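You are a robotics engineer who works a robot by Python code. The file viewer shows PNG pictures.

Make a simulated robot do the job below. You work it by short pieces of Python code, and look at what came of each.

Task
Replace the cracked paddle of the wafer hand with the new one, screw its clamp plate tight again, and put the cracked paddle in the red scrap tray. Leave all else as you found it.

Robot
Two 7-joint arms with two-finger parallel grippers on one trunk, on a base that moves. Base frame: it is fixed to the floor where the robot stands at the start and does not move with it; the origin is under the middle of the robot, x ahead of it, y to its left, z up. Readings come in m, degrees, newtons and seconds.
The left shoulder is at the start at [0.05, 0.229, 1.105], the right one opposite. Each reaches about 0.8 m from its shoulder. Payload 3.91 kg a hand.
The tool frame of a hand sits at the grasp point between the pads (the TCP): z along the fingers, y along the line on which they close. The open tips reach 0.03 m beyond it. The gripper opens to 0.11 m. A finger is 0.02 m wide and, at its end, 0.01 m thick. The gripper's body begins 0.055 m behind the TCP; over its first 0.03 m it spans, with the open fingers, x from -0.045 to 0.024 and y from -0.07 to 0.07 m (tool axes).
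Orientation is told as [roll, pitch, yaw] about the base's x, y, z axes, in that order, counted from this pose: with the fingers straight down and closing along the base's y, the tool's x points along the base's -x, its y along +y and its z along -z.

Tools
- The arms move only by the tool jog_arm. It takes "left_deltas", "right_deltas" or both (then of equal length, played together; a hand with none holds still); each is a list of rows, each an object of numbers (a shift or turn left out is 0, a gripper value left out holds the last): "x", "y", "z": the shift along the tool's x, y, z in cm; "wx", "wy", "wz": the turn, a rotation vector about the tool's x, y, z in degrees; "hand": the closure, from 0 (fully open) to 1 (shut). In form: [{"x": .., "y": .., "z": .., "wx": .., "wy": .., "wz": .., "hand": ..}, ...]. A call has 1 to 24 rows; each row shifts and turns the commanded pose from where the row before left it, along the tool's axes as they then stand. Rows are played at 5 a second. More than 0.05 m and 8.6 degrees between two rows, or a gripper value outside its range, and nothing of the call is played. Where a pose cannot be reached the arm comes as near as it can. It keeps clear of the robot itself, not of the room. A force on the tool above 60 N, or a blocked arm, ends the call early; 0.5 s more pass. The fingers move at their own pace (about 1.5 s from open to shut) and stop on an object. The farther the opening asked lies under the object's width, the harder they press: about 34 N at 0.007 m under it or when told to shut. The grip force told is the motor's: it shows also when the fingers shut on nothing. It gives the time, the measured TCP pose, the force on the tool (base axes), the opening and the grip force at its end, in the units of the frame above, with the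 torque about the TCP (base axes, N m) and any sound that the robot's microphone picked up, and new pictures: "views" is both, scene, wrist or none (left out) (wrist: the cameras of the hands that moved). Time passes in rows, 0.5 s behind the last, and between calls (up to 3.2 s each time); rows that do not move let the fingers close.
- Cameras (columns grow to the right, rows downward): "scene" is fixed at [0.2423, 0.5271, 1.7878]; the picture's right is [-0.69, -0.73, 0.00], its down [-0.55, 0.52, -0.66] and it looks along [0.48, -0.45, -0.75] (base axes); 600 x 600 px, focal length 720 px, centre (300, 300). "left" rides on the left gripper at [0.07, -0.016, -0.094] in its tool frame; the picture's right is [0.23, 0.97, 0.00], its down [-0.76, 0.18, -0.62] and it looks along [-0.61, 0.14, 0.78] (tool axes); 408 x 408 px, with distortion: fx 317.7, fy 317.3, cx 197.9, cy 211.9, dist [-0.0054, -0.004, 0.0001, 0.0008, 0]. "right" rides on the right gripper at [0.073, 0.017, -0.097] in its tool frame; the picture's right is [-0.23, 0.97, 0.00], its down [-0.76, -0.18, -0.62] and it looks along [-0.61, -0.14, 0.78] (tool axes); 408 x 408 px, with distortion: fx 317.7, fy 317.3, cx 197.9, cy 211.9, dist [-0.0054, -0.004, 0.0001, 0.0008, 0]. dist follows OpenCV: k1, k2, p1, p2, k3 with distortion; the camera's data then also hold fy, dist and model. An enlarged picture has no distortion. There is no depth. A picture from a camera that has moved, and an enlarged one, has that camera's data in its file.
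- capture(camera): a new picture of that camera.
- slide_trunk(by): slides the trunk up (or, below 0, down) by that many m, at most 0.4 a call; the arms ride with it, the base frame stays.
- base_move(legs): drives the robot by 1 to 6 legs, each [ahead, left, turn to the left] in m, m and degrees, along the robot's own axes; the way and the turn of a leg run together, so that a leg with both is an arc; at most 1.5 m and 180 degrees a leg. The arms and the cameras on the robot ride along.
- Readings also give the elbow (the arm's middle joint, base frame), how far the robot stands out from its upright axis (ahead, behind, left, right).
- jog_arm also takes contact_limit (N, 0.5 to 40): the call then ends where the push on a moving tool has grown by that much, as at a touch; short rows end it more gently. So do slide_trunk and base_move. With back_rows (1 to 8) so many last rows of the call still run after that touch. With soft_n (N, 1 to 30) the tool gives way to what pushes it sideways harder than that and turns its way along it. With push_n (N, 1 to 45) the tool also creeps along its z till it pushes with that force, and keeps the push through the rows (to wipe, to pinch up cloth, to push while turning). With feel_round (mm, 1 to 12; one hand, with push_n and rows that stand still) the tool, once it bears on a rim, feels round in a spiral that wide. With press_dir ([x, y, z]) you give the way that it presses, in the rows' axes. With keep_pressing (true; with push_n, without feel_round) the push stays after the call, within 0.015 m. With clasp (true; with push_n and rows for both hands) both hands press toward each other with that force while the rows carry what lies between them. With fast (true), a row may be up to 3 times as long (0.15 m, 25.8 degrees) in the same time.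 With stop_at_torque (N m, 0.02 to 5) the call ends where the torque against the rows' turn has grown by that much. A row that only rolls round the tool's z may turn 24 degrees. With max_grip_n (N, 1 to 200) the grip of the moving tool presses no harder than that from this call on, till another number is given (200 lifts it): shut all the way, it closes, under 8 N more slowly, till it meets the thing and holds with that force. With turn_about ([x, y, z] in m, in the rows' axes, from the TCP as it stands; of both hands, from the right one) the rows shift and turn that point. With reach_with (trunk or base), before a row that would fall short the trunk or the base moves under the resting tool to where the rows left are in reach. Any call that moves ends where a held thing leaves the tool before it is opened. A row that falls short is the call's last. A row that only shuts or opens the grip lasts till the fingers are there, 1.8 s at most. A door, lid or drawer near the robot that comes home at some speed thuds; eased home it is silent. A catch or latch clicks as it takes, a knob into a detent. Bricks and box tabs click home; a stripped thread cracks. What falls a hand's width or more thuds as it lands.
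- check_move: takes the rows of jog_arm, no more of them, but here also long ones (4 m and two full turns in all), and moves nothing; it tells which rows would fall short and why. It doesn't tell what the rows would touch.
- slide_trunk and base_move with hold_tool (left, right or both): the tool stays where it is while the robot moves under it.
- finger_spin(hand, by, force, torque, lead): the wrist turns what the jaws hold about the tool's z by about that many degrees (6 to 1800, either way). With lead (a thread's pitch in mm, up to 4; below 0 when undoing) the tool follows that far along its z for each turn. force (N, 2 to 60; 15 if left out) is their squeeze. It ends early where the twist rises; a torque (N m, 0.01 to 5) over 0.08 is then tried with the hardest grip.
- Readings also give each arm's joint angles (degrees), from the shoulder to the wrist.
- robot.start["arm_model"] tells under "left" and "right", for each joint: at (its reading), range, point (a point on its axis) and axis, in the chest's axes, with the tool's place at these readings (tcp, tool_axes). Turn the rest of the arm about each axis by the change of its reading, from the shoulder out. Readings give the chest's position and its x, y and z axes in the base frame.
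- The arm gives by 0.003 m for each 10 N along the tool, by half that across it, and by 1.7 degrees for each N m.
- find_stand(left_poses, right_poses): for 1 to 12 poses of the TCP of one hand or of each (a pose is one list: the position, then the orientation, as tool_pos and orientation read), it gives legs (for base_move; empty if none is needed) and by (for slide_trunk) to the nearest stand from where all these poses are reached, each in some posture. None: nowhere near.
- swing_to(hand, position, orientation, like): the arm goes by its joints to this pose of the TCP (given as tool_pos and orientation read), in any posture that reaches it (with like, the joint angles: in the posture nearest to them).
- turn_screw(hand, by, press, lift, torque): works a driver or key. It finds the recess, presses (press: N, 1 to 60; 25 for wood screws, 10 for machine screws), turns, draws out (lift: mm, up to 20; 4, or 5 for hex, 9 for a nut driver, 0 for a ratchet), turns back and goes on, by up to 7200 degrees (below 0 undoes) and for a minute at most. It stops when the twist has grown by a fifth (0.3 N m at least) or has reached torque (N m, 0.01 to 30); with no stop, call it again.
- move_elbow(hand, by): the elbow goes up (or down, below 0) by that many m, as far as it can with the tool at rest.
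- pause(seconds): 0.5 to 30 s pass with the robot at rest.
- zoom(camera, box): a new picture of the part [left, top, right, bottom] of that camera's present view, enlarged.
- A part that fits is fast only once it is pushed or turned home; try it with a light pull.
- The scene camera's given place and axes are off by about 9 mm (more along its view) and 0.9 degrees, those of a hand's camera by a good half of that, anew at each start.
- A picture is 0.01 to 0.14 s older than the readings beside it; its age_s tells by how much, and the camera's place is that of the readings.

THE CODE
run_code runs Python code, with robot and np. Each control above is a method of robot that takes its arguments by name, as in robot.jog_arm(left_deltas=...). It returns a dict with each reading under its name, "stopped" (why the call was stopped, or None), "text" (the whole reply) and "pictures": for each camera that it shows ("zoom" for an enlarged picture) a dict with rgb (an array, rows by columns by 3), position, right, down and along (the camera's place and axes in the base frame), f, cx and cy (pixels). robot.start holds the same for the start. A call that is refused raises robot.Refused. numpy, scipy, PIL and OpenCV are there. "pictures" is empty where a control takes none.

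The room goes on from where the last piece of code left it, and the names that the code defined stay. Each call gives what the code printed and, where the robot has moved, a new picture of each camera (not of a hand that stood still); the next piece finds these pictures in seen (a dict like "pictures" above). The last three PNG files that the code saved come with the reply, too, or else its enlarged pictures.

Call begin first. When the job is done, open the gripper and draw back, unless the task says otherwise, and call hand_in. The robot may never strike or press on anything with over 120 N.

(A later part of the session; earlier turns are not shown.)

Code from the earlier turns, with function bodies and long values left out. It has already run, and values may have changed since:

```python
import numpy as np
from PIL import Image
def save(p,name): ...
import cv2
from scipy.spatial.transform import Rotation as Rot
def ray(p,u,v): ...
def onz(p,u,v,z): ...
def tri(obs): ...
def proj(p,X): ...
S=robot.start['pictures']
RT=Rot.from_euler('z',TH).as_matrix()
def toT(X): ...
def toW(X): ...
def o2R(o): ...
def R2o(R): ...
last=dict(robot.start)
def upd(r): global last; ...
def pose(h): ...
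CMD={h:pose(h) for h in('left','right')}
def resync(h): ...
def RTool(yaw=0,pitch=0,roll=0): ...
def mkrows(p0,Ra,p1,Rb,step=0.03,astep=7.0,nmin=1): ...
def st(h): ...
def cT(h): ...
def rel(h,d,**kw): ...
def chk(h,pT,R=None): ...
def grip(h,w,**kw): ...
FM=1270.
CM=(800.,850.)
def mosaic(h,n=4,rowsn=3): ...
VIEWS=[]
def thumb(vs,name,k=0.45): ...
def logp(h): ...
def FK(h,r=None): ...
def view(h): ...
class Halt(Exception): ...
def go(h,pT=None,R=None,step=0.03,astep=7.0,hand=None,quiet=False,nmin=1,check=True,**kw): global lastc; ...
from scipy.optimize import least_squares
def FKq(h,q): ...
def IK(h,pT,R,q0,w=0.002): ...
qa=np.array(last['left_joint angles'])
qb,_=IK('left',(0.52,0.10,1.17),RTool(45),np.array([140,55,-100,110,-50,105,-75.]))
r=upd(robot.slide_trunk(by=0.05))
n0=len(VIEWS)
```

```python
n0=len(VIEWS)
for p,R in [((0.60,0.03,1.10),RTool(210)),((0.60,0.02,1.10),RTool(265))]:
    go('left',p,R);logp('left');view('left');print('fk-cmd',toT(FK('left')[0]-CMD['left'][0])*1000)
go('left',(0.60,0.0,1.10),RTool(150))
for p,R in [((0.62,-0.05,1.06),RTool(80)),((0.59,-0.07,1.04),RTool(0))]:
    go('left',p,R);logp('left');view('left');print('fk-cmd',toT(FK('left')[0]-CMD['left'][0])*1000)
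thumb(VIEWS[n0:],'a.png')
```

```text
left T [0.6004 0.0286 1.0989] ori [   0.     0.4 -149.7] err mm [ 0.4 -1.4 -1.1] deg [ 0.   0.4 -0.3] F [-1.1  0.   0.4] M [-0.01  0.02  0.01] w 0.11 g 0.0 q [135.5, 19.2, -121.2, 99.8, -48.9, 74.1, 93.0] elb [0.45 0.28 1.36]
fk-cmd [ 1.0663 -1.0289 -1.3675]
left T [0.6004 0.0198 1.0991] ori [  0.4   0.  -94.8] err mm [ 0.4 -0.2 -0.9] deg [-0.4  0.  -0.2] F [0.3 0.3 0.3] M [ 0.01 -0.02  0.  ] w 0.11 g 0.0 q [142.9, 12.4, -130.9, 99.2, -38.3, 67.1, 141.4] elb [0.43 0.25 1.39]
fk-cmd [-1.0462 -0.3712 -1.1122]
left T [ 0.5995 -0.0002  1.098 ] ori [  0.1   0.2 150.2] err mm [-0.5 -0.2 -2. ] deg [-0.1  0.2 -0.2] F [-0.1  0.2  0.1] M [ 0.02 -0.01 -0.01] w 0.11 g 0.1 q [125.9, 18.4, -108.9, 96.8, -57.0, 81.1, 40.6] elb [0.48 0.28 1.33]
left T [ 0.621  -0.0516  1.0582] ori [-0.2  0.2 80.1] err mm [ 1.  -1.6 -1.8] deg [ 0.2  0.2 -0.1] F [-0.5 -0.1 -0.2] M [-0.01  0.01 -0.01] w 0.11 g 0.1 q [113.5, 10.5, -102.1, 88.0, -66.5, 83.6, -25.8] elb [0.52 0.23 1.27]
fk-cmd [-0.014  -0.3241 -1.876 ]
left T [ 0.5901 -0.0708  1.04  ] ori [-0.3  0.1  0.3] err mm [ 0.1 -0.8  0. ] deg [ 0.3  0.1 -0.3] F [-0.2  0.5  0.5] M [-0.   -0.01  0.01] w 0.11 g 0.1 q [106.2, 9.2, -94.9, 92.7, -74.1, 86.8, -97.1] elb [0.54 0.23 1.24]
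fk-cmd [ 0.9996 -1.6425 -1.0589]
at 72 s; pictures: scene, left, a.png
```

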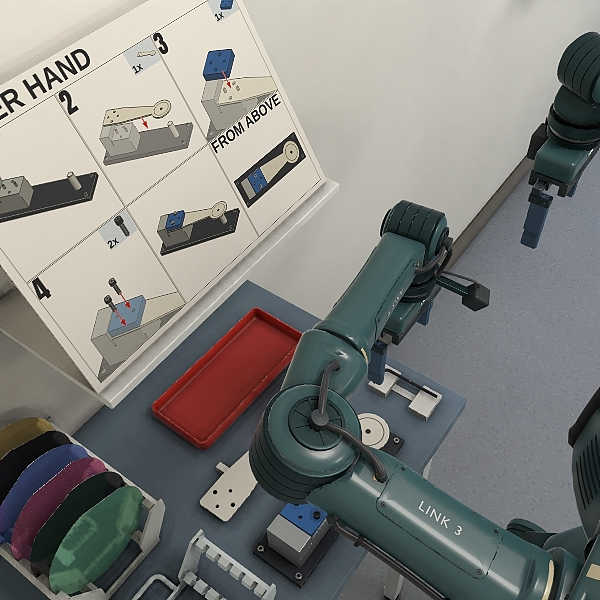

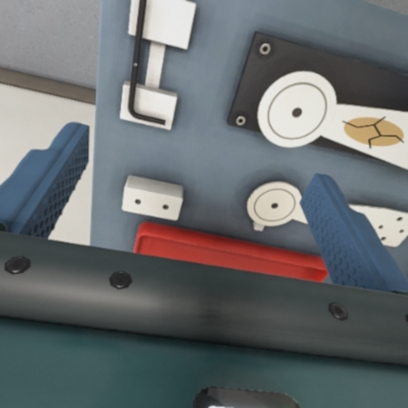

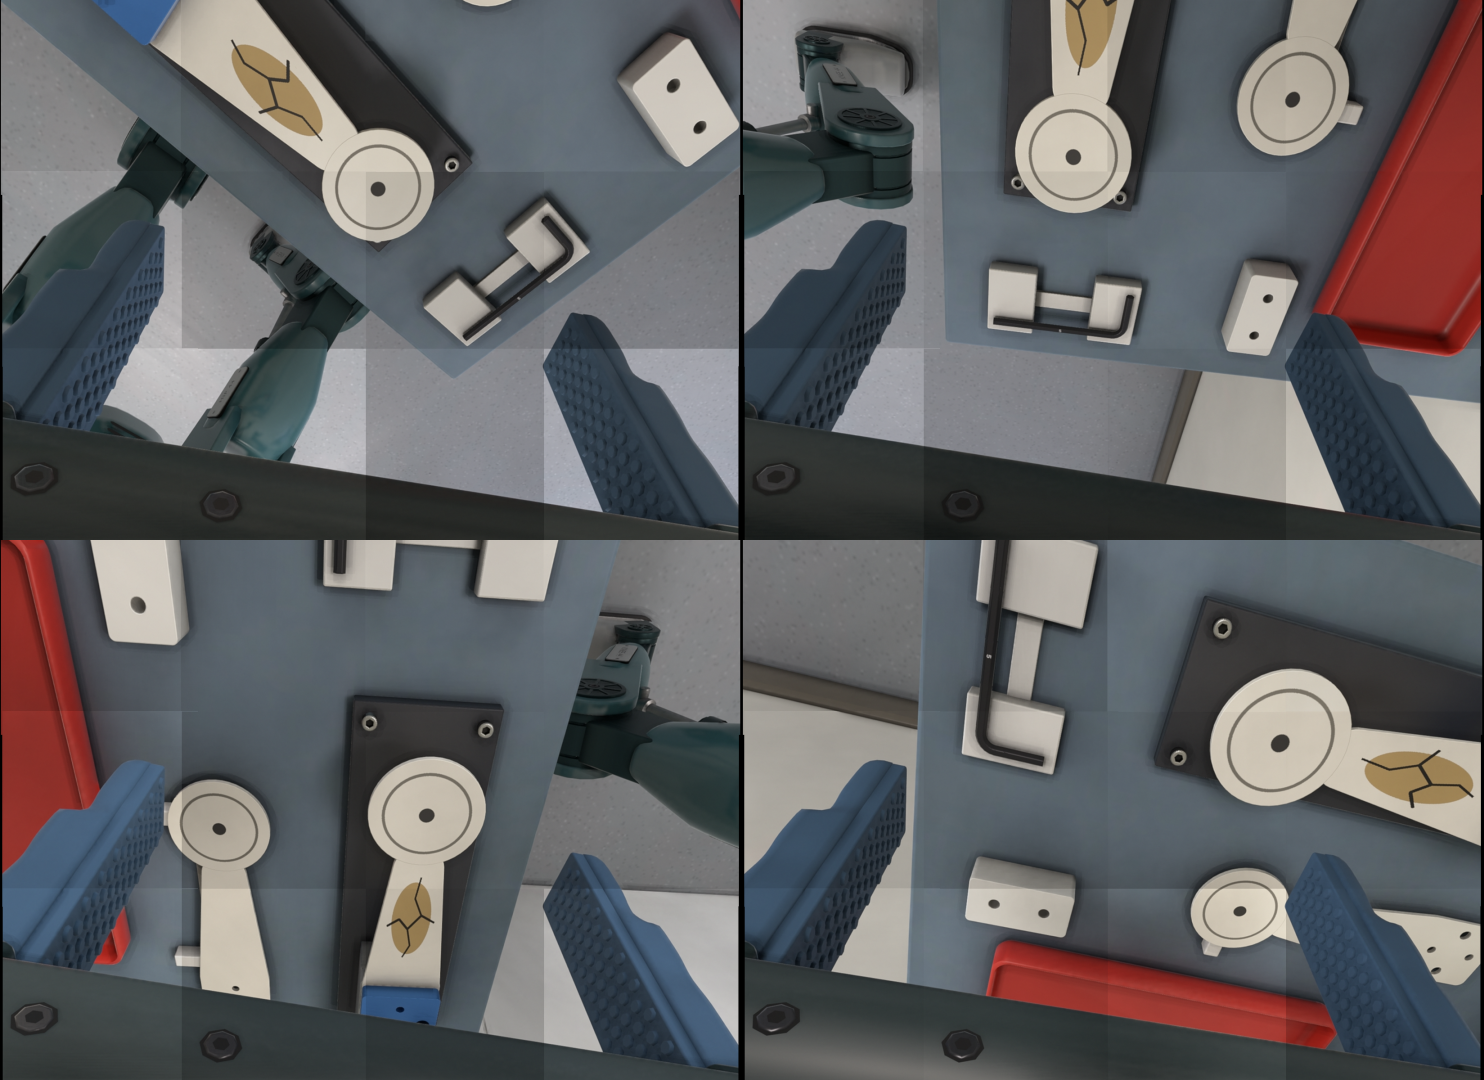

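```python
raw={1:dict(od=(463,147),nd=(540,315),h1=(306,397),h2=(352,389),bFR=(373,68),bBR=(398,200)),
2:dict(od=(1184,188),nd=(1097,345),h1=(854,247),h2=(905,277),bFR=(1169,64),bBR=(1090,172),dR=(1373,346)),
3:dict(od=(413,720),nd=(256,839),h1=(28,616),h2=(76,677),bFR=(442,597),bBR=(324,663),dR=(509,938),dL=(524,970),nR=(358,983),nF=(386,988),nB=(347,1001),nL=(375,1007),bFL=(574,953)),
4:dict(nd=(656,74),h1=(492,325),h2=(526,290),bFR=(321,19),bBR=(428,99)),
5:dict(h1=(1372,157),h2=(1376,95),bFR=(1016,68),bBR=(1138,35)),
6:dict(od=(302,676),bBR=(384,613),bFR=(350,728)),
7:dict(od=(1205,791),nd=(1286,961),bFR=(1141,749),bBR=(1158,850)),
8:dict(od=(185,48),nd=(252,207),h1=(33,194),h2=(78,204),dR=(440,125),dL=(490,138),nR=(431,247),nF=(457,235),nB=(442,267),nL=(467,256),bFL=(587,61)),
9:dict(od=(854,66),nd=(946,289),dR=(1179,155),dL=(1241,171),nR=(1167,333),nF=(1197,316),nB=(1180,358),nL=(1209,342),bFL=(1342,96)),
10:dict(od=(192,606),nd=(247,822),h2=(34,813),dR=(492,707),dL=(549,725),nR=(455,874),nF=(485,859),nB=(465,899),nL=(495,885),bFL=(642,659)),
11:dict(od=(788,576),dR=(1158,649),dL=(1194,713),nR=(998,817),nF=(1038,822),nB=(992,850),nL=(1030,854),bFL=(1287,728)),
12:dict(od=(344,93),nd=(360,278),h2=(175,279),bBR=(277,122),bFL=(723,114),dR=(601,165),dL=(650,178),nR=(544,317),nF=(573,301)),
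13:dict(nd=(925,163),dR=(1215,269),dL=(1233,313),nR=(1053,351),nF=(1085,357),nB=(1043,375),nL=(1074,381),bFL=(1293,311)),
14:dict(dR=(396,815),dL=(380,865),nF=(192,814),bBL=(307,876)),
15:dict(od=(1317,637),dR=(1029,733),dL=(975,749),bBL=(881,685)),
16:dict(od=(378,188),bBR=(452,165),h2=(673,85),h1=(699,127)),
17:dict(od=(1073,157),nd=(1292,99),h2=(1268,298),h1=(1254,335),bFR=(1018,183),bBR=(1120,198)),
18:dict(od=(427,815),nd=(219,829),h2=(138,605),bBR=(370,722),bFR=(485,730),nR=(235,988),dR=(400,1010)),
19:dict(od=(1280,743),nd=(1239,911),h1=(994,904),h2=(1043,913),bFR=(1222,628),bBR=(1178,757),nR=(1431,949),nF=(1466,935),nB=(1435,970),nL=(1469,957))}
OBS={0:{k:np.array(v,float)+.5 for k,v in dict(od=(1042,410),nd=(1175,687),h1=(756,835),h2=(839,821),bFR=(890,273),bBR=(928,489),dR=(1622,298)).items()}}
for i,d in raw.items(): OBS[i]={k:np.array([(u%742+.5)/.45,(v%540+.5)/.45]) for k,(u,v) in d.items()}
# nominal hand-eye
HE0={}
for h in('left','right'):
    v=[x for x in VIEWS if x['h']==h][0];p,R=v['read'];c=v['cam']
    Rc=np.array([c['right'],c['down'],c['along']]).T;u_,_,vt=np.linalg.svd(Rc);Rc=u_@vt
    HE0[h]=(R.T@(np.array(c['position'])-p),R.T@Rc);print(h,HE0[h][0])
def prior(v):
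    if 'fk' in v and not v.get('noisy'): return (v['read'][0]*2+v['fk'][0])/3,v['read'][1]
    return v['read']
def pj(pc,Rc,X):
    d=(np.atleast_2d(X)-pc)@Rc;return np.array(CM)+FM*d[:,:2]/d[:,2:]
def BA(spx):
    global HE,LM
    names=sorted({k for d in OBS.values() for k in d});ids=sorted(OBS)
    def unpack(x):
        he={h:(HE0[h][0]+x[6*i:6*i+3]/1000,HE0[h][1]@Rot.from_rotvec(np.radians(x[6*i+3:6*i+6])).as_matrix()) for i,h in enumerate(('left','right'))}
        lm={n:x[12+3*i:15+3*i]/1000 for i,n in enumerate(names)}
        dv=x[12+3*len(names):].reshape(-1,6);return he,lm,dv
    def f(x,store=False):
        he,lm,dv=unpack(x);res=[x[0:3]/5,x[3:6]/.6,x[6:9]/5,x[9:12]/.6]
        for j,i in enumerate(ids):
            v=VIEWS[i];p,R=prior(v);p=p+dv[j,:3]/1000;R=Rot.from_rotvec(np.radians(dv[j,3:])).as_matrix()@R
            t,Q=he[v['h']];pc=p+R@t;Rc=R@Q
            ks=list(OBS[i]);e=pj(pc,Rc,np.array([lm[k] for k in ks]))-np.array([OBS[i][k] for k in ks])
            res+=[e.ravel()/spx,dv[j,:3]/.6,dv[j,3:]/.08]
            if store:
                v['tool']=(p,R);v['C']=(pc,Rc);print(i,'rms %.2f'%np.sqrt((e**2).mean()),'max',ks[int(np.argmax((e**2).sum(1)))],'dv',np.round(dv[j],2),'vs cmd',np.round(toT(p-v['cmd'][0])*1000,2))
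        return np.concatenate(res)
    x0=np.zeros(12+3*len(names)+6*len(ids))
    for i,n in enumerate(names): x0[12+3*i:15+3*i]=(LM[n] if n in LM else toW((0.6,0.05,0.92)))*1000
    s=least_squares(f,x0,loss='soft_l1',f_scale=2,x_scale='jac');f(s.x,True);HE,LM,_=unpack(s.x)
    cov=np.linalg.inv(s.jac.T@s.jac);print('HE',np.round(s.x[:12],2),'sd',np.round(np.sqrt(np.diag(cov))[:12],2))
    for n in names:print(n,toT(LM[n]))
LM={};BA(1.5)
```

```text
left [ 0.069  -0.0169 -0.0932]
right [ 0.0722  0.0154 -0.0956]
0 rms 0.37 max nd dv [-0.15 -0.81  0.1  -0.06 -0.   -0.02] vs cmd [-0.31 -0.76  0.1 ]
1 rms 0.58 max od dv [-0.72  0.08 -0.2  -0.01  0.05 -0.  ] vs cmd [ 0.91 -1.26 -1.2 ]
2 rms 0.94 max dR dv [ 1.53 -0.74  0.39 -0.   -0.02 -0.27] vs cmd [-0.14 -0.65  1.29]
3 rms 0.74 max dR dv [-0.7   0.35 -0.92 -0.    0.04  0.03] vs cmd [-0.62  0.48 -0.92]
4 rms 1.49 max bFR dv [ 0.32  0.36  0.52  0.01 -0.02  0.46] vs cmd [-0.45  1.21 -0.04]
5 rms 0.63 max bBR dv [ 0.35 -0.29 -0.13 -0.02 -0.02 -0.02] vs cmd [-0.72  0.97  0.16]
6 rms 0.93 max bFR dv [ 0.01  0.48 -0.24  0.03 -0.   -0.02] vs cmd [ 0.06  1.38 -0.09]
7 rms 0.74 max od dv [ 0.6   0.69  0.14  0.04 -0.04 -0.01] vs cmd [ 0.98  1.78 -0.3 ]
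8 rms 0.74 max nL dv [ 0.5  -0.02 -0.9  -0.    0.04  0.03] vs cmd [ 0.21  0.32 -1.52]
9 rms 0.79 max od dv [ 0.39  0.09 -0.26 -0.01 -0.02  0.04] vs cmd [0.28 0.95 0.3 ]
10 rms 0.87 max od dv [-0.23  0.33  0.29 -0.03  0.01  0.04] vs cmd [-0.16  0.36  0.29]
11 rms 224.12 max od dv [-0.81 -0.84  1.52 -0.03 -0.01 -0.4 ] vs cmd [-0.96 -0.66  1.52]
12 rms 0.73 max od dv [ 0.16 -0.71 -0.11 -0.03  0.01  0.03] vs cmd [-0.28 -1.54  0.33]
13 rms 0.90 max bFL dv [ 0.22  0.68  0.36  0.06 -0.04 -0.  ] vs cmd [ 0.51 -0.62 -0.08]
14 rms 0.66 max bBL dv [-0.43  0.16  0.22  0.03  0.02  0.03] vs cmd [ 0.01 -0.38 -0.32]
15 rms 0.80 max bBL dv [ 0.31  0.39 -0.39  0.01 -0.02 -0.05] vs cmd [ 0.81 -1.14 -1.01]
16 rms 0.66 max bBR dv [-0.04  0.21  0.35  0.   -0.02 -0.01] vs cmd [ 0.65 -1.09 -0.84]
17 rms 0.85 max h1 dv [-0.18 -0.36  0.11 -0.03 -0.01 -0.12] vs cmd [-0.33 -0.57 -0.86]
18 rms 1.09 max od dv [-0.52 -0.35 -0.22 -0.02  0.04  0.1 ] vs cmd [ 0.07 -1.44 -2.05]
19 rms 0.66 max od dv [-0.29  0.03 -0.36  0.03  0.01  0.06] vs cmd [ 0.14 -0.98 -0.72]
HE [ 10.07  -3.9  -11.94  -0.27  -0.34   0.33   2.72  -2.53  -5.02   0.07  -0.75  -0.33] sd [0.68 0.51 1.71 0.13 0.11 0.12 0.68 0.78 1.71 0.12 0.14 0.13]
bBL [0.6178 0.2156 0.8602]
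bBR [ 0.6165 -0.0277  0.8616]
bFL [0.5567 0.2142 0.8639]
bFR [ 0.5545 -0.027   0.8612]
dL [0.5871 0.1661 0.9113]
dR [0.5867 0.1384 0.9109]
h1 [ 0.724  -0.1089  0.8719]
h2 [ 0.7247 -0.079   0.8714]
nB [0.7193 0.1868 0.8627]
nF [0.6867 0.1869 0.8635]
nL [0.7027 0.2003 0.8641]
nR [0.7031 0.1731 0.8626]
nd [0.7019 0.0395 0.8628]
od [0.5859 0.0047 0.8998]
at 72 s; pictures: none, as the robot has not moved
```

```python
OBS[11]['nd']=OBS[11].pop('od')
import io,contextlib
with contextlib.redirect_stdout(io.StringIO()): BA(1.5)
def ortho(v,cT_,half,res):
    # top-down patch on plane z; image right = -yT, image down = -xT (as seen by the robot)
    n=int(round(2*half/res));g=(np.arange(n)+.5)*res-half
    Y,X=np.meshgrid(cT_[1]-g,cT_[0]-g);P=np.stack([X,Y,np.full_like(X,cT_[2])],-1).reshape(-1,3)@RT.T
    uv=v['proj'](P) if 'proj' in v else pj(*v['C'],P)
    uv=(uv-.5).reshape(n,n,2).astype(np.float32)
    return cv2.remap(v['img'],uv[...,0],uv[...,1],cv2.INTER_CUBIC)
def circfit(v,cT_,r,dr=0.0007,sign=1,res=0.00005,it=3):
    half=r+dr+0.0015;im=ortho(v,cT_,half,res).astype(np.float32).max(2);im=cv2.GaussianBlur(np.log(im+25),(0,0),1.5);n=im.shape[0]
    c=np.array([n/2-.5,n/2-.5]);ang=np.linspace(0,2*np.pi,72,endpoint=False);rr=r/res
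    for k in range(it):
        d=dr/res*(1 if k==0 else .6);rs=np.arange(rr-d,rr+d,.25)
        xs=(c[0]+np.cos(ang)[:,None]*rs).astype(np.float32);ys=(c[1]+np.sin(ang)[:,None]*rs).astype(np.float32)
        pr=cv2.remap(im,xs,ys,cv2.INTER_LINEAR);g=sign*(pr[:,4:]-pr[:,:-4]);j=g.argmax(1);w=np.clip(g.max(1),0,None);w=np.minimum(w/np.median(w),1)
        re=rs[j+2];P=np.c_[c[0]+np.cos(ang)*re,c[1]+np.sin(ang)*re]
        s=least_squares(lambda x:w*(np.linalg.norm(P-x[:2],axis=1)-x[2]),[*c,rr],loss='cauchy',f_scale=1.5);c=s.x[:2];rr=s.x[2]
    out=np.array([cT_[0]-((c[1]+.5)*res-half),cT_[1]-((c[0]+.5)*res-half),cT_[2]])
    return out,rr*res,float(np.median(np.abs(s.fun)))*res
RAD=dict(od=.0035,nd=.0035,h1=.0033,h2=.0033,bFR=.0022,bBR=.0022,bFL=.0022,bBL=.0022,dR=.0026,dL=.0026,nR=.0026,nL=.0026,nF=.0033,nB=.0033)
tiles=[];rads={}
for i in OBS:
    for k in OBS[i]:
        c,r_,q=circfit(VIEWS[i],toT(LM[k]),RAD[k],dr=.001);rads.setdefault(k,[]).append(r_*1000)
        OBS[i][k]=pj(*VIEWS[i]['C'],toW(c))[0]
        t=ortho(VIEWS[i],c,.006,.00012).copy();cv2.circle(t,(792,792),int(r_/.00012*16),(255,0,0),1,cv2.LINE_AA,4);cv2.putText(t,f'{i}{k}',(2,12),0,.4,(0,255,0));tiles.append(t)
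while len(tiles)%14:tiles.append(tiles[0]*0)
Image.fromarray(np.vstack([np.hstack(tiles[i:i+14]) for i in range(0,len(tiles),14)])).save('a.png')
print({k:(round(np.median(v),2),round(np.std(v),2)) for k,v in rads.items()})
BA(0.4)
```

```text
{'od': (np.float64(3.89), np.float64(0.02)), 'nd': (np.float64(3.84), np.float64(0.04)), 'h1': (np.float64(3.25), np.float64(0.05)), 'h2': (np.float64(3.27), np.float64(0.04)), 'bFR': (np.float64(2.03), np.float64(0.04)), 'bBR': (np.float64(1.96), np.float64(0.05)), 'dR': (np.float64(2.62), np.float64(0.04)), 'dL': (np.float64(2.61), np.float64(0.01)), 'nR': (np.float64(2.57), np.float64(0.05)), 'nF': (np.float64(3.12), np.float64(0.17)), 'nB': (np.float64(3.13), np.float64(0.04)), 'nL': (np.float64(2.55), np.float64(0.03)), 'bFL': (np.float64(1.86), np.float64(0.06)), 'bBL': (np.float64(1.83), np.float64(0.06))}
0 rms 0.06 max od dv [-0.03 -0.94 -0.05 -0.05  0.    0.  ] vs cmd [-0.22 -0.92 -0.05]
1 rms 0.08 max nd dv [-0.65  0.14 -0.33 -0.04  0.07  0.02] vs cmd [ 0.99 -1.22 -1.33]
2 rms 0.06 max dR dv [ 1.44 -0.58  0.07 -0.01 -0.02 -0.44] vs cmd [-0.19 -0.48  0.97]
3 rms 0.08 max bFL dv [-0.81  0.41 -1.46  0.01  0.01 -0.04] vs cmd [-0.72  0.56 -1.46]
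4 rms 0.11 max nd dv [ 0.2   0.29  0.9  -0.01 -0.04  0.83] vs cmd [-0.59  1.16  0.34]
5 rms 0.06 max h1 dv [ 0.53 -0.11 -0.13 -0.   -0.02  0.03] vs cmd [-0.51  1.11  0.16]
6 rms 0.05 max bBR dv [-0.08  0.55  0.1   0.04 -0.    0.  ] vs cmd [-0.02  1.46  0.25]
7 rms 0.10 max bFR dv [ 0.57  0.62  0.4   0.05 -0.03 -0.05] vs cmd [ 0.94  1.71 -0.05]
8 rms 0.09 max nF dv [ 0.29 -0.09 -0.46  0.01  0.09  0.01] vs cmd [-0.01  0.29 -1.07]
9 rms 0.09 max nF dv [ 0.14  0.06  0.11 -0.03 -0.01  0.09] vs cmd [0.03 0.98 0.67]
10 rms 0.10 max dR dv [-0.54  0.18  0.52 -0.04 -0.04  0.07] vs cmd [-0.49  0.28  0.52]
11 rms 0.53 max nF dv [-0.41 -0.51  0.69 -0.04 -0.04  0.04] vs cmd [-0.51 -0.42  0.69]
12 rms 0.10 max od dv [ 0.5  -0.91 -0.33  0.02  0.07  0.01] vs cmd [ 0.01 -1.82  0.1 ]
13 rms 0.11 max nF dv [ 0.07  0.72  0.18  0.05 -0.03 -0.06] vs cmd [ 0.37 -0.55 -0.26]
14 rms 0.08 max nF dv [-0.11  0.09  0.43 -0.    0.01 -0.03] vs cmd [ 0.31 -0.52 -0.11]
15 rms 0.11 max od dv [ 0.36  0.31 -0.7  -0.03 -0.03 -0.41] vs cmd [ 0.85 -1.23 -1.32]
16 rms 0.06 max bBR dv [-0.13  0.15  0.37  0.    0.    0.05] vs cmd [ 0.56 -1.13 -0.82]
17 rms 0.09 max od dv [-0.03 -0.51  0.04 -0.04  0.01 -0.12] vs cmd [-0.22 -0.75 -0.93]
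18 rms 0.07 max bFR dv [-0.69 -0.33 -0.14  0.02  0.04  0.06] vs cmd [-0.1  -1.39 -1.96]
19 rms 0.13 max nF dv [-0.33  0.22 -0.57  0.03 -0.03  0.02] vs cmd [ 0.15 -0.79 -0.92]
HE [  9.75  -4.34 -12.23  -0.24  -0.21   0.25   2.06  -2.    -5.58   0.15  -0.8   -0.47] sd [0.35 0.3  1.52 0.05 0.08 0.09 0.39 0.41 1.52 0.05 0.09 0.1 ]
bBL [0.6185 0.2145 0.8624]
bBR [ 0.6165 -0.0276  0.8628]
bFL [0.5568 0.2146 0.8632]
bFR [ 0.5545 -0.027   0.8627]
dL [0.5872 0.1665 0.9108]
dR [0.587  0.1386 0.9107]
h1 [ 0.7245 -0.1086  0.8718]
h2 [ 0.7248 -0.0786  0.8718]
nB [0.719  0.1873 0.8631]
nF [0.687  0.1874 0.8633]
nL [0.7033 0.2014 0.8631]
nR [0.703  0.1735 0.863 ]
nd [0.7018 0.0397 0.8631]
od [0.5857 0.0046 0.9009]
at 72 s; pictures: a.png
```

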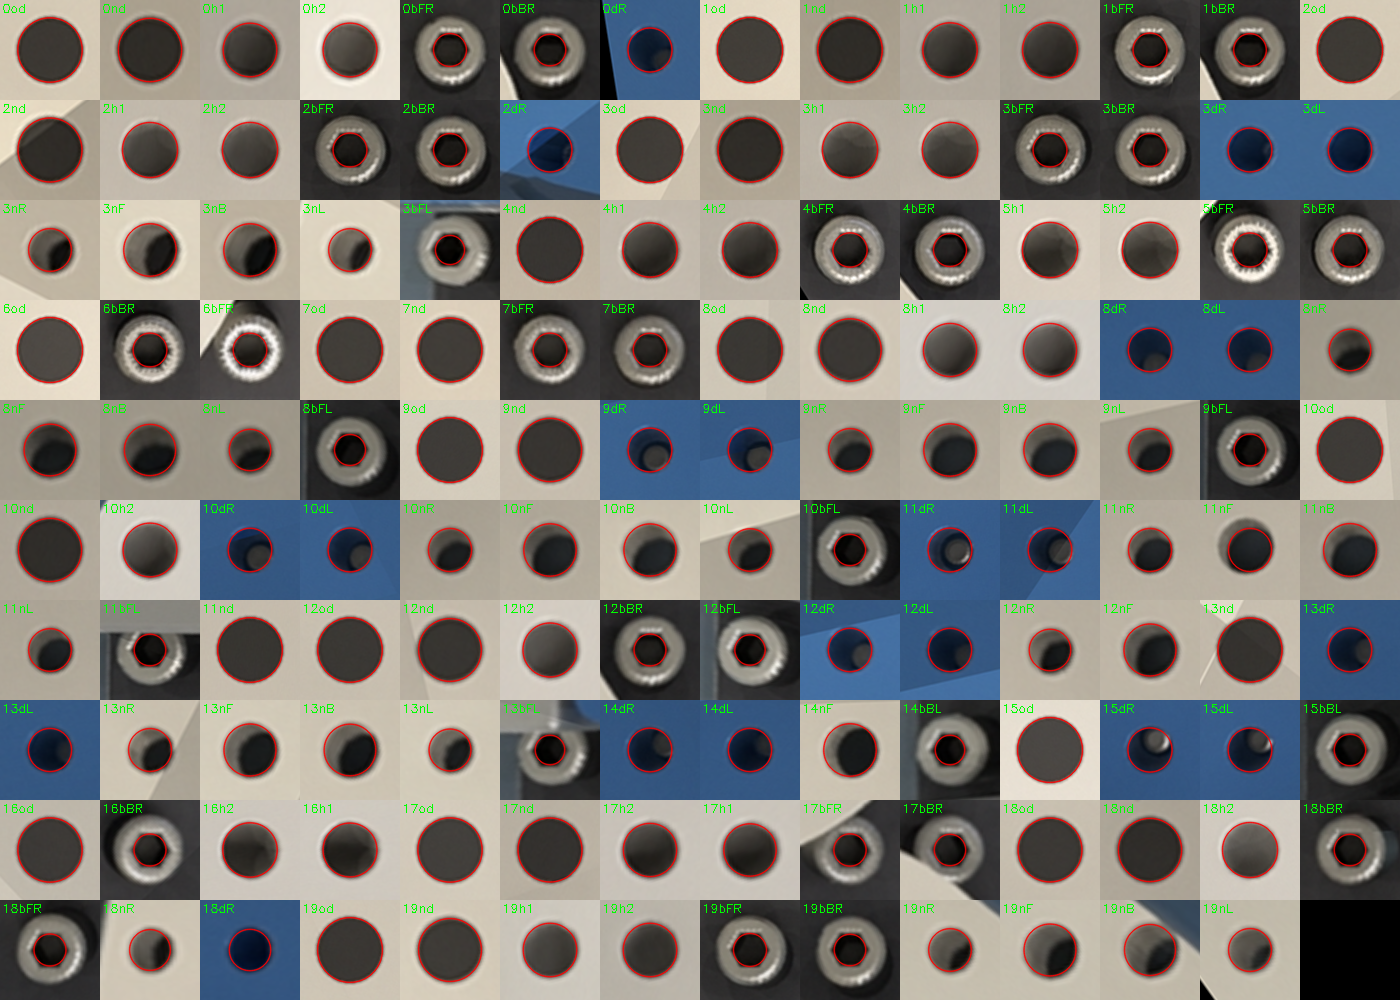

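```python
def camR(c):
    u_,_,vt=np.linalg.svd(np.array([c['right'],c['down'],c['along']]).T);return u_@vt
for h in('left','right'):
    p=np.array(robot.start[h+'_tool_pos']);R=o2R(robot.start[h+'_orientation']);c=S[h]
    HE0[h]=(R.T@(np.array(c['position'])-p),R.T@camR(c));print(h,HE0[h])
def camtool(h,c):
    R=camR(c)@HE0[h][1].T;return np.array(c['position'])-R@HE0[h][0],R
for i,v in enumerate(VIEWS):
    p,R=camtool(v['h'],v['cam']);pt,Rt=v['tool']
    print(i,np.round(toT(p-pt)*1000,1),np.round(np.degrees(Rot.from_matrix(R@Rt.T).as_rotvec()),2),'| read',np.round(toT(v['read'][0]-pt)*1000,1),np.round(np.degrees(Rot.from_matrix(v['read'][1]@Rt.T).as_rotvec()),2))
def crop(v,box,k,name=None):
    im=cv2.resize(v['img'][box[1]:box[3],box[0]:box[2]],None,fx=k,fy=k,interpolation=cv2.INTER_CUBIC)
    if name:Image.fromarray(im).save(name)
    return im
Image.fromarray(np.hstack([crop(VIEWS[0],(280,640,480,840),3),crop(VIEWS[0],(1290,440,1490,640+0),3)])).save('a.png')
Image.fromarray(np.hstack([crop(VIEWS[12],(220,470,420,670),3),crop(VIEWS[14],(1180,670,1380,870),3)])).save('b.png')
```

```text
left (array([ 0.0684, -0.0156, -0.0936]), array([[ 0.2265, -0.7622, -0.6064],
       [ 0.974 ,  0.178 ,  0.1401],
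       [ 0.0012, -0.6224,  0.7827]]))
right (array([ 0.0725,  0.0159, -0.0973]), array([[-0.2291, -0.761 , -0.6069],
       [ 0.9734, -0.1787, -0.1434],
       [ 0.0007, -0.6237,  0.7817]]))
0 [ 0.7  0.9 -1.6] [ 0.23 -0.03  0.16] | read [0.2 0.9 0.1] [ 0.05 -0.   -0.  ]
1 [-0.1  1.2 -2. ] [-0.02 -0.06  0.17] | read [ 0.6 -0.3  0.3] [ 0.04 -0.07 -0.02]
2 [ 0.2 -1.  -1.9] [0.09 0.11 0.54] | read [-1.3  0.9 -0.1] [0.01 0.02 0.44]
3 [-1.  -0.2  0. ] [-0.02 -0.03  0.11] | read [ 0.7 -0.6  1.5] [-0.01 -0.01  0.04]
4 [ 1.3  0.9 -1.3] [ 0.02 -0.03 -0.66] | read [-0.2 -0.3 -0.8] [ 0.01  0.04 -0.83]
5 [ 3.9 -1.4 -1.1] [0.16 0.02 0.18] | read [-0.7  0.4  0.8] [ 0.    0.02 -0.03]
6 [ 2.2 -1.5 -0.6] [0.1  0.03 0.07] | read [-0.2 -0.6 -0.1] [-0.04  0.   -0.  ]
7 [-1.8  0.1 -0.4] [0.1  0.1  0.12] | read [-0.8 -0.5 -0. ] [-0.05  0.03  0.05]
8 [-1.3 -0.8  0.1] [0.11 0.06 0.12] | read [-0.7  0.1  0.8] [-0.01 -0.09 -0.01]
9 [-0.7 -1.2  0.6] [0.18 0.08 0.05] | read [-0.6 -0.2  0.4] [ 0.03  0.01 -0.09]
10 [-1.5 -1.6  0.1] [0.14 0.01 0.06] | read [ 0.5 -0.3 -0.5] [ 0.04  0.04 -0.07]
11 [-1.3 -1.6 -0.1] [0.09 0.17 0.04] | read [ 0.5  0.4 -0.7] [ 0.04  0.04 -0.04]
12 [-2.  -0.1 -0.9] [-0.04 -0.1   0.02] | read [-1.   1.2  0.1] [-0.02 -0.07 -0.01]
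13 [ 0.3 -3.7  0. ] [ 0.2  -0.01  0.07] | read [-0.5 -0.9  0.1] [-0.05  0.03  0.06]
14 [ 0.9 -2.1 -0.3] [0.08 0.03 0.01] | read [ 0.  -0.2 -0.6] [ 0.   -0.01  0.03]
15 [ 1.9 -1.1 -0.2] [-0.12  0.03  0.34] | read [-0.4 -0.4  1.1] [0.03 0.03 0.41]
16 [3.3 0.8 0.3] [-0.12  0.08  0.01] | read [-0.1 -0.3 -0.3] [-0.   -0.   -0.05]
17 [0.3 0.7 0.2] [-0.01 -0.06  0.18] | read [0.6 0.5 0. ] [ 0.04 -0.01  0.12]
18 [ 0.1 -2.2 -0.2] [-0.01  0.18 -0.  ] | read [ 1.1 -0.3  0.2] [-0.02 -0.04 -0.06]
19 [-1.2 -0.4 -0.9] [ 0.15 -0.11 -0.06] | read [-0.   0.   0.9] [-0.03  0.03 -0.02]
at 72 s; pictures: a.png, b.png
```

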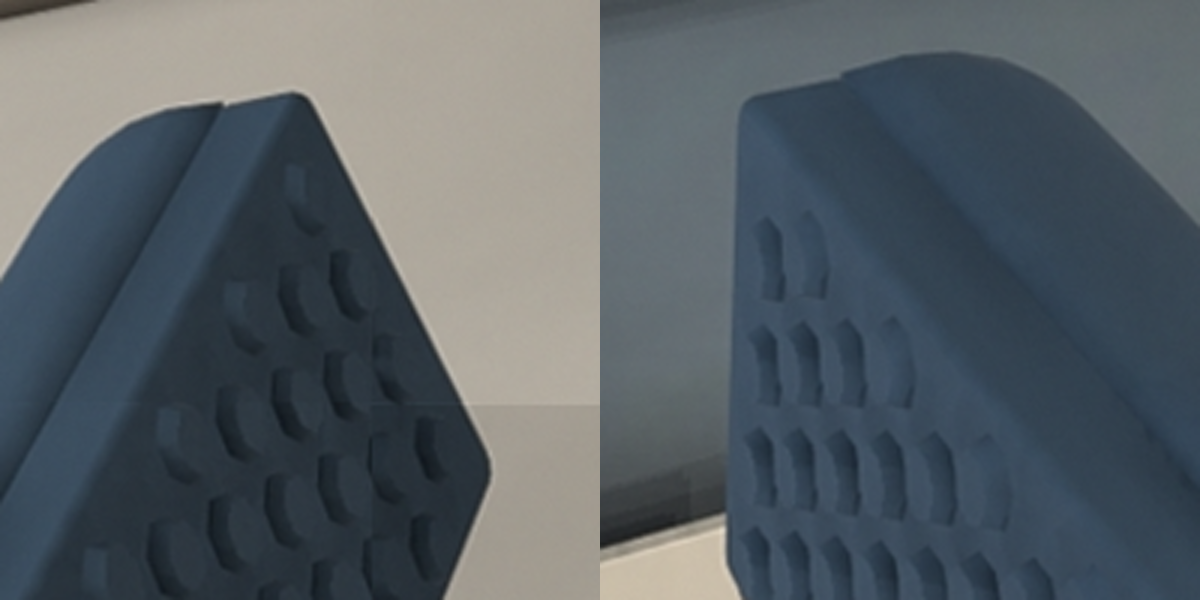

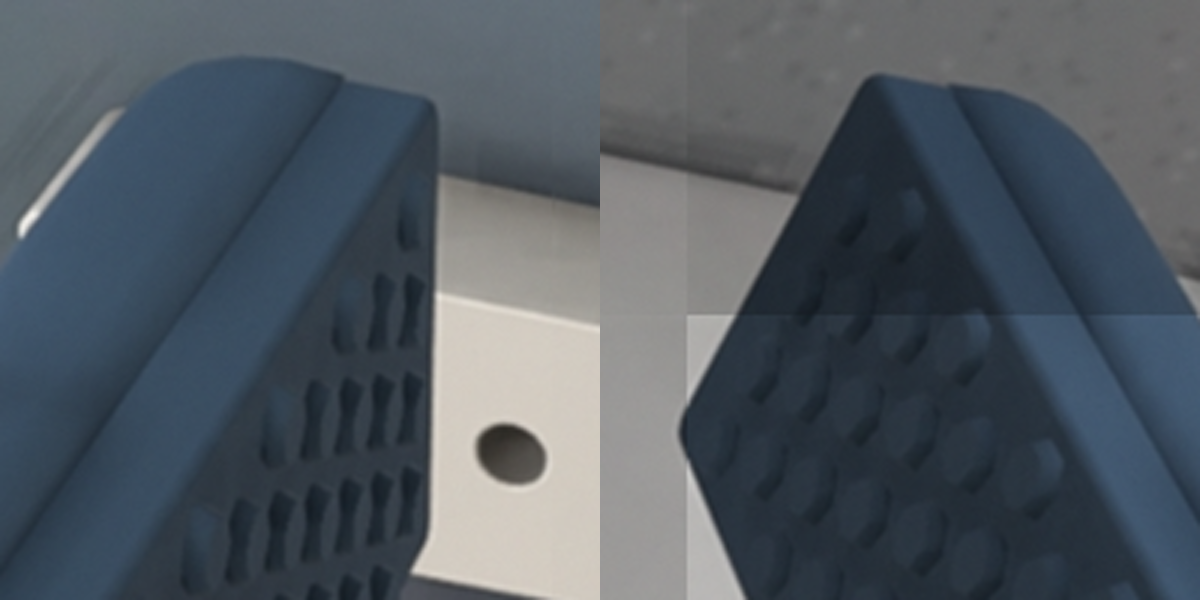

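```python
def toolray(h,u,v):
    t,Q=HE[h];d=Q@np.array([(u-CM[0])/FM,(v-CM[1])/FM,1]);return t,d/np.linalg.norm(d)
def toolplane(h,u,v,ax,val):
    o,d=toolray(h,u,v);return o+d*(val-o[ax])/d[ax]
TIPS={'right':[(381,670,-1),(444.7,796.7,-1),(1337,472.7,1),(1332.7,629.3,1)],'left':[(366,503.3,-1),(363.3,650,-1),(1271.3,693.3,1),(1205.7,814,1)]}
for h in TIPS:
    print(h,HE[h][0])
    for u,v,s in TIPS[h]: print(toolplane(h,u,v,1,s*.055)*1000)
```

```text
right [ 0.0742  0.0134 -0.1012]
[ 10.4077 -55.      30.7169]
[ -8.8127 -55.      30.6997]
[10.7715 55.     29.4904]
[-8.262 55.    29.464]
left [ 0.0787 -0.0212 -0.1054]
[ 11.4964 -55.      28.8947]
[ -7.3929 -55.      28.7109]
[10.2975 55.     30.3786]
[-9.1949 55.     30.5955]
at 72 s; pictures: none, as the robot has not moved
```

```python
def og(v,c,half,res,step=0.01):
    im=ortho(v,np.array(c,float),half,res).copy();n=im.shape[0]
    for ax in(0,1):
        for val in np.arange(np.ceil((c[ax]-half)/step)*step,c[ax]+half,step):
            t=int(round((c[ax]-val+half)/res-.5))
            if ax==0: im[t:t+1,::3]=(0,255,0);cv2.putText(im,'%.0f'%(val*1000),(1,t-2),0,.35,(255,255,0))
            else: im[::3,t:t+1]=(0,255,0);cv2.putText(im,'%.0f'%(val*1000),(t+1,10),0,.35,(255,255,0))
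    return im
def sheet(ims,name,cols=3):
    ims=list(ims)
    while len(ims)%cols:ims.append(ims[0]*0)
    Image.fromarray(np.vstack([np.hstack(ims[i:i+cols]) for i in range(0,len(ims),cols)])).save(name)
sheet([og(VIEWS[i],(0.597,-0.12,0.868),0.06,0.00024) for i in(1,4,5,6,17,19)],'a.png')
sheet([og(VIEWS[i],(0.587,0.155,0.9167),0.04,0.00016) for i in(9,11,13,14,15,10)],'b.png')
```

```text
at 72 s; pictures: a.png, b.png
```

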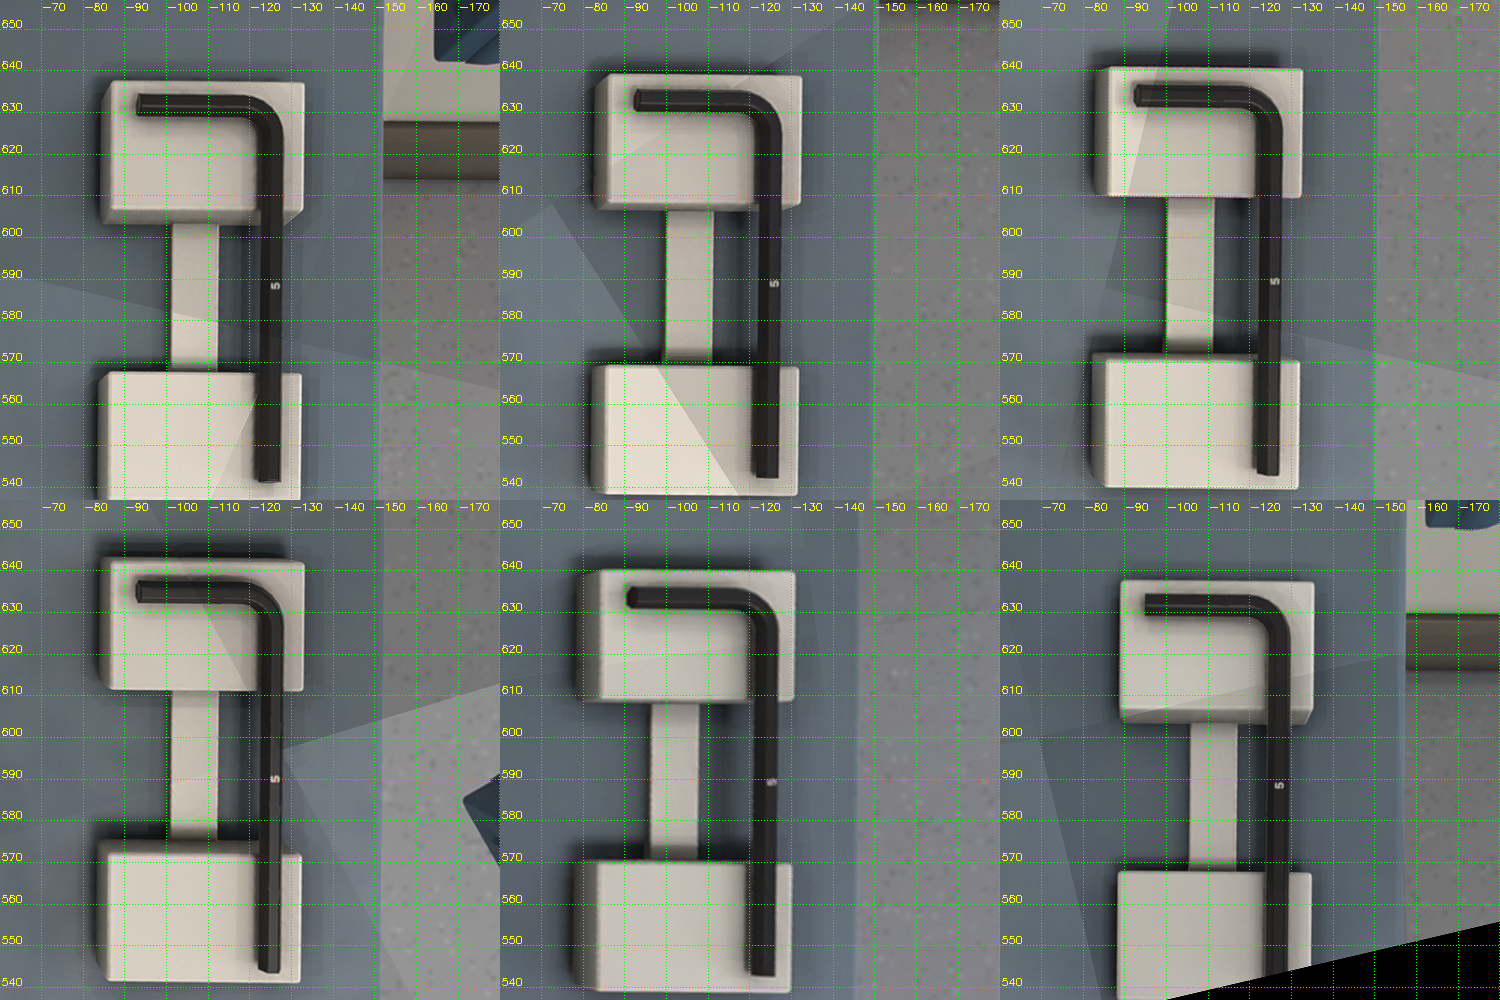

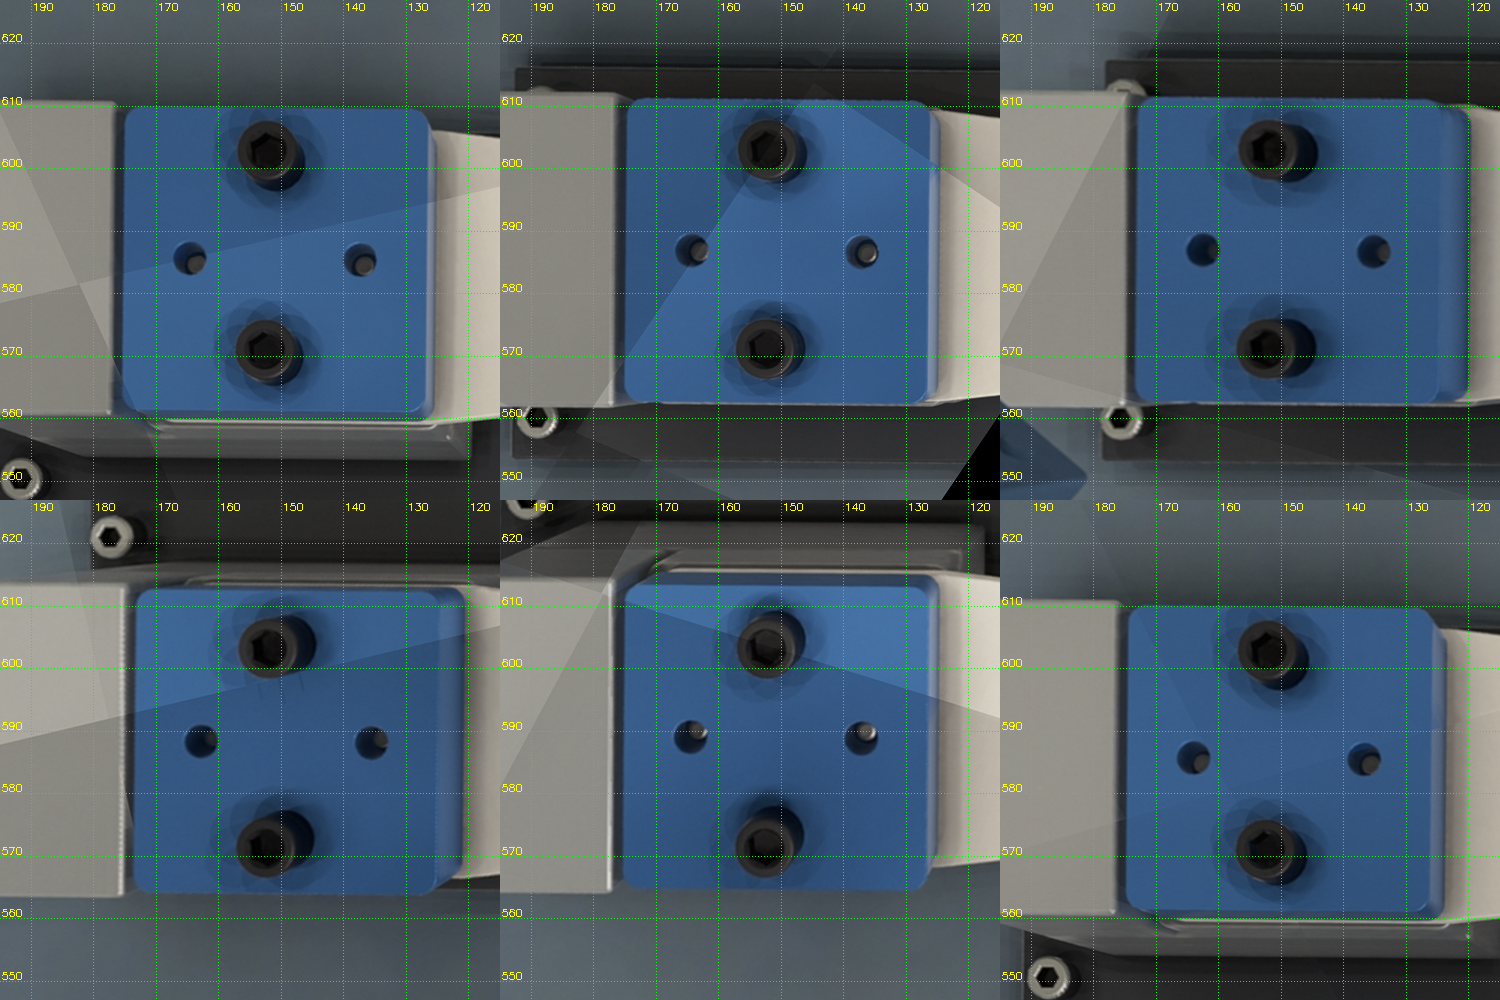

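```python
def trio(obs,z):
    A=np.zeros((3,3));b=np.zeros(3);L=[]
    for i,x,y in obs:
        o=toT(VIEWS[i]['C'][0]);d=np.array([x/1000,y/1000,z])-o;d/=np.linalg.norm(d);M=np.eye(3)-np.outer(d,d);A+=M;b+=M@o;L.append((o,M))
    X=np.linalg.solve(A,b);return X,np.round([np.linalg.norm(M@(X-o))*1000 for o,M in L],2)
print('5',trio([(1,588.5,-126.3),(4,589,-125.9),(5,589.6,-126),(6,590,-126.2),(17,589.2,-125.3),(19,588.5,-127)],.868))
print('stand',trio([(1,637.2,-133),(4,638.8,-132.3),(5,640.4,-132.6),(6,642.1,-133.1),(17,639.7,-130.8),(19,637.4,-135.3)],.868))
def trip(obs):
    A=np.zeros((3,3));b=np.zeros(3);L=[]
    for i,u,v in obs:
        pc,Rc=VIEWS[i]['C'];o=toT(pc);d=toT(Rc@np.array([(u-CM[0])/FM,(v-CM[1])/FM,1]));d/=np.linalg.norm(d);M=np.eye(3)-np.outer(d,d);A+=M;b+=M@o;L.append((o,M))
    X=np.linalg.solve(A,b);return X,np.round([np.linalg.norm(M@(X-o))*1000 for o,M in L],2)
T_=lambda i,u,v:(i,(u%742+.5)/.45,(v%540+.5)/.45)
print('table corner',trip([(0,374,192),T_(4,135,189),T_(5,1015,299),T_(6,516,842),T_(7,927,718),T_(16,454,377),T_(17,946,341)]))
print('rack top',trip([T_(14,210,929),T_(11,1148,909),T_(13,1160,429)]))
print('rack top2',trip([T_(14,374,959),T_(11,1323,821)]))
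sheet([og(VIEWS[i],(0.82,0.02,0.868),0.15,0.0005,0.02) for i in(8,12,2,3)],'a.png',2)
# scene camera pose from the landmarks
sobs=dict(od=(190+464.5*230/600,380-5+159.5*230/600),)
r=robot.zoom(camera='scene',box=[190,300,490,600]);scz=r['pictures']['zoom'];save(scz,'b.png')
```

```text
5 (array([ 0.5893, -0.1273,  0.865 ]), array([0.1 , 0.08, 0.06, 0.06, 0.08, 0.04]))
stand (array([ 0.6412, -0.1366,  0.8594]), array([0.06, 0.16, 0.1 , 0.12, 0.14, 0.12]))
table corner (array([ 0.5058, -0.1599,  0.8461]), array([0.14, 1.03, 0.55, 0.55, 0.57, 0.78, 0.94]))
rack top (array([0.6739, 0.2821, 0.847 ]), array([0.58, 0.23, 0.8 ]))
rack top2 (array([0.559 , 0.2861, 0.8439]), array([0.02, 0.02]))
at 72 s; pictures: a.png, b.png
```

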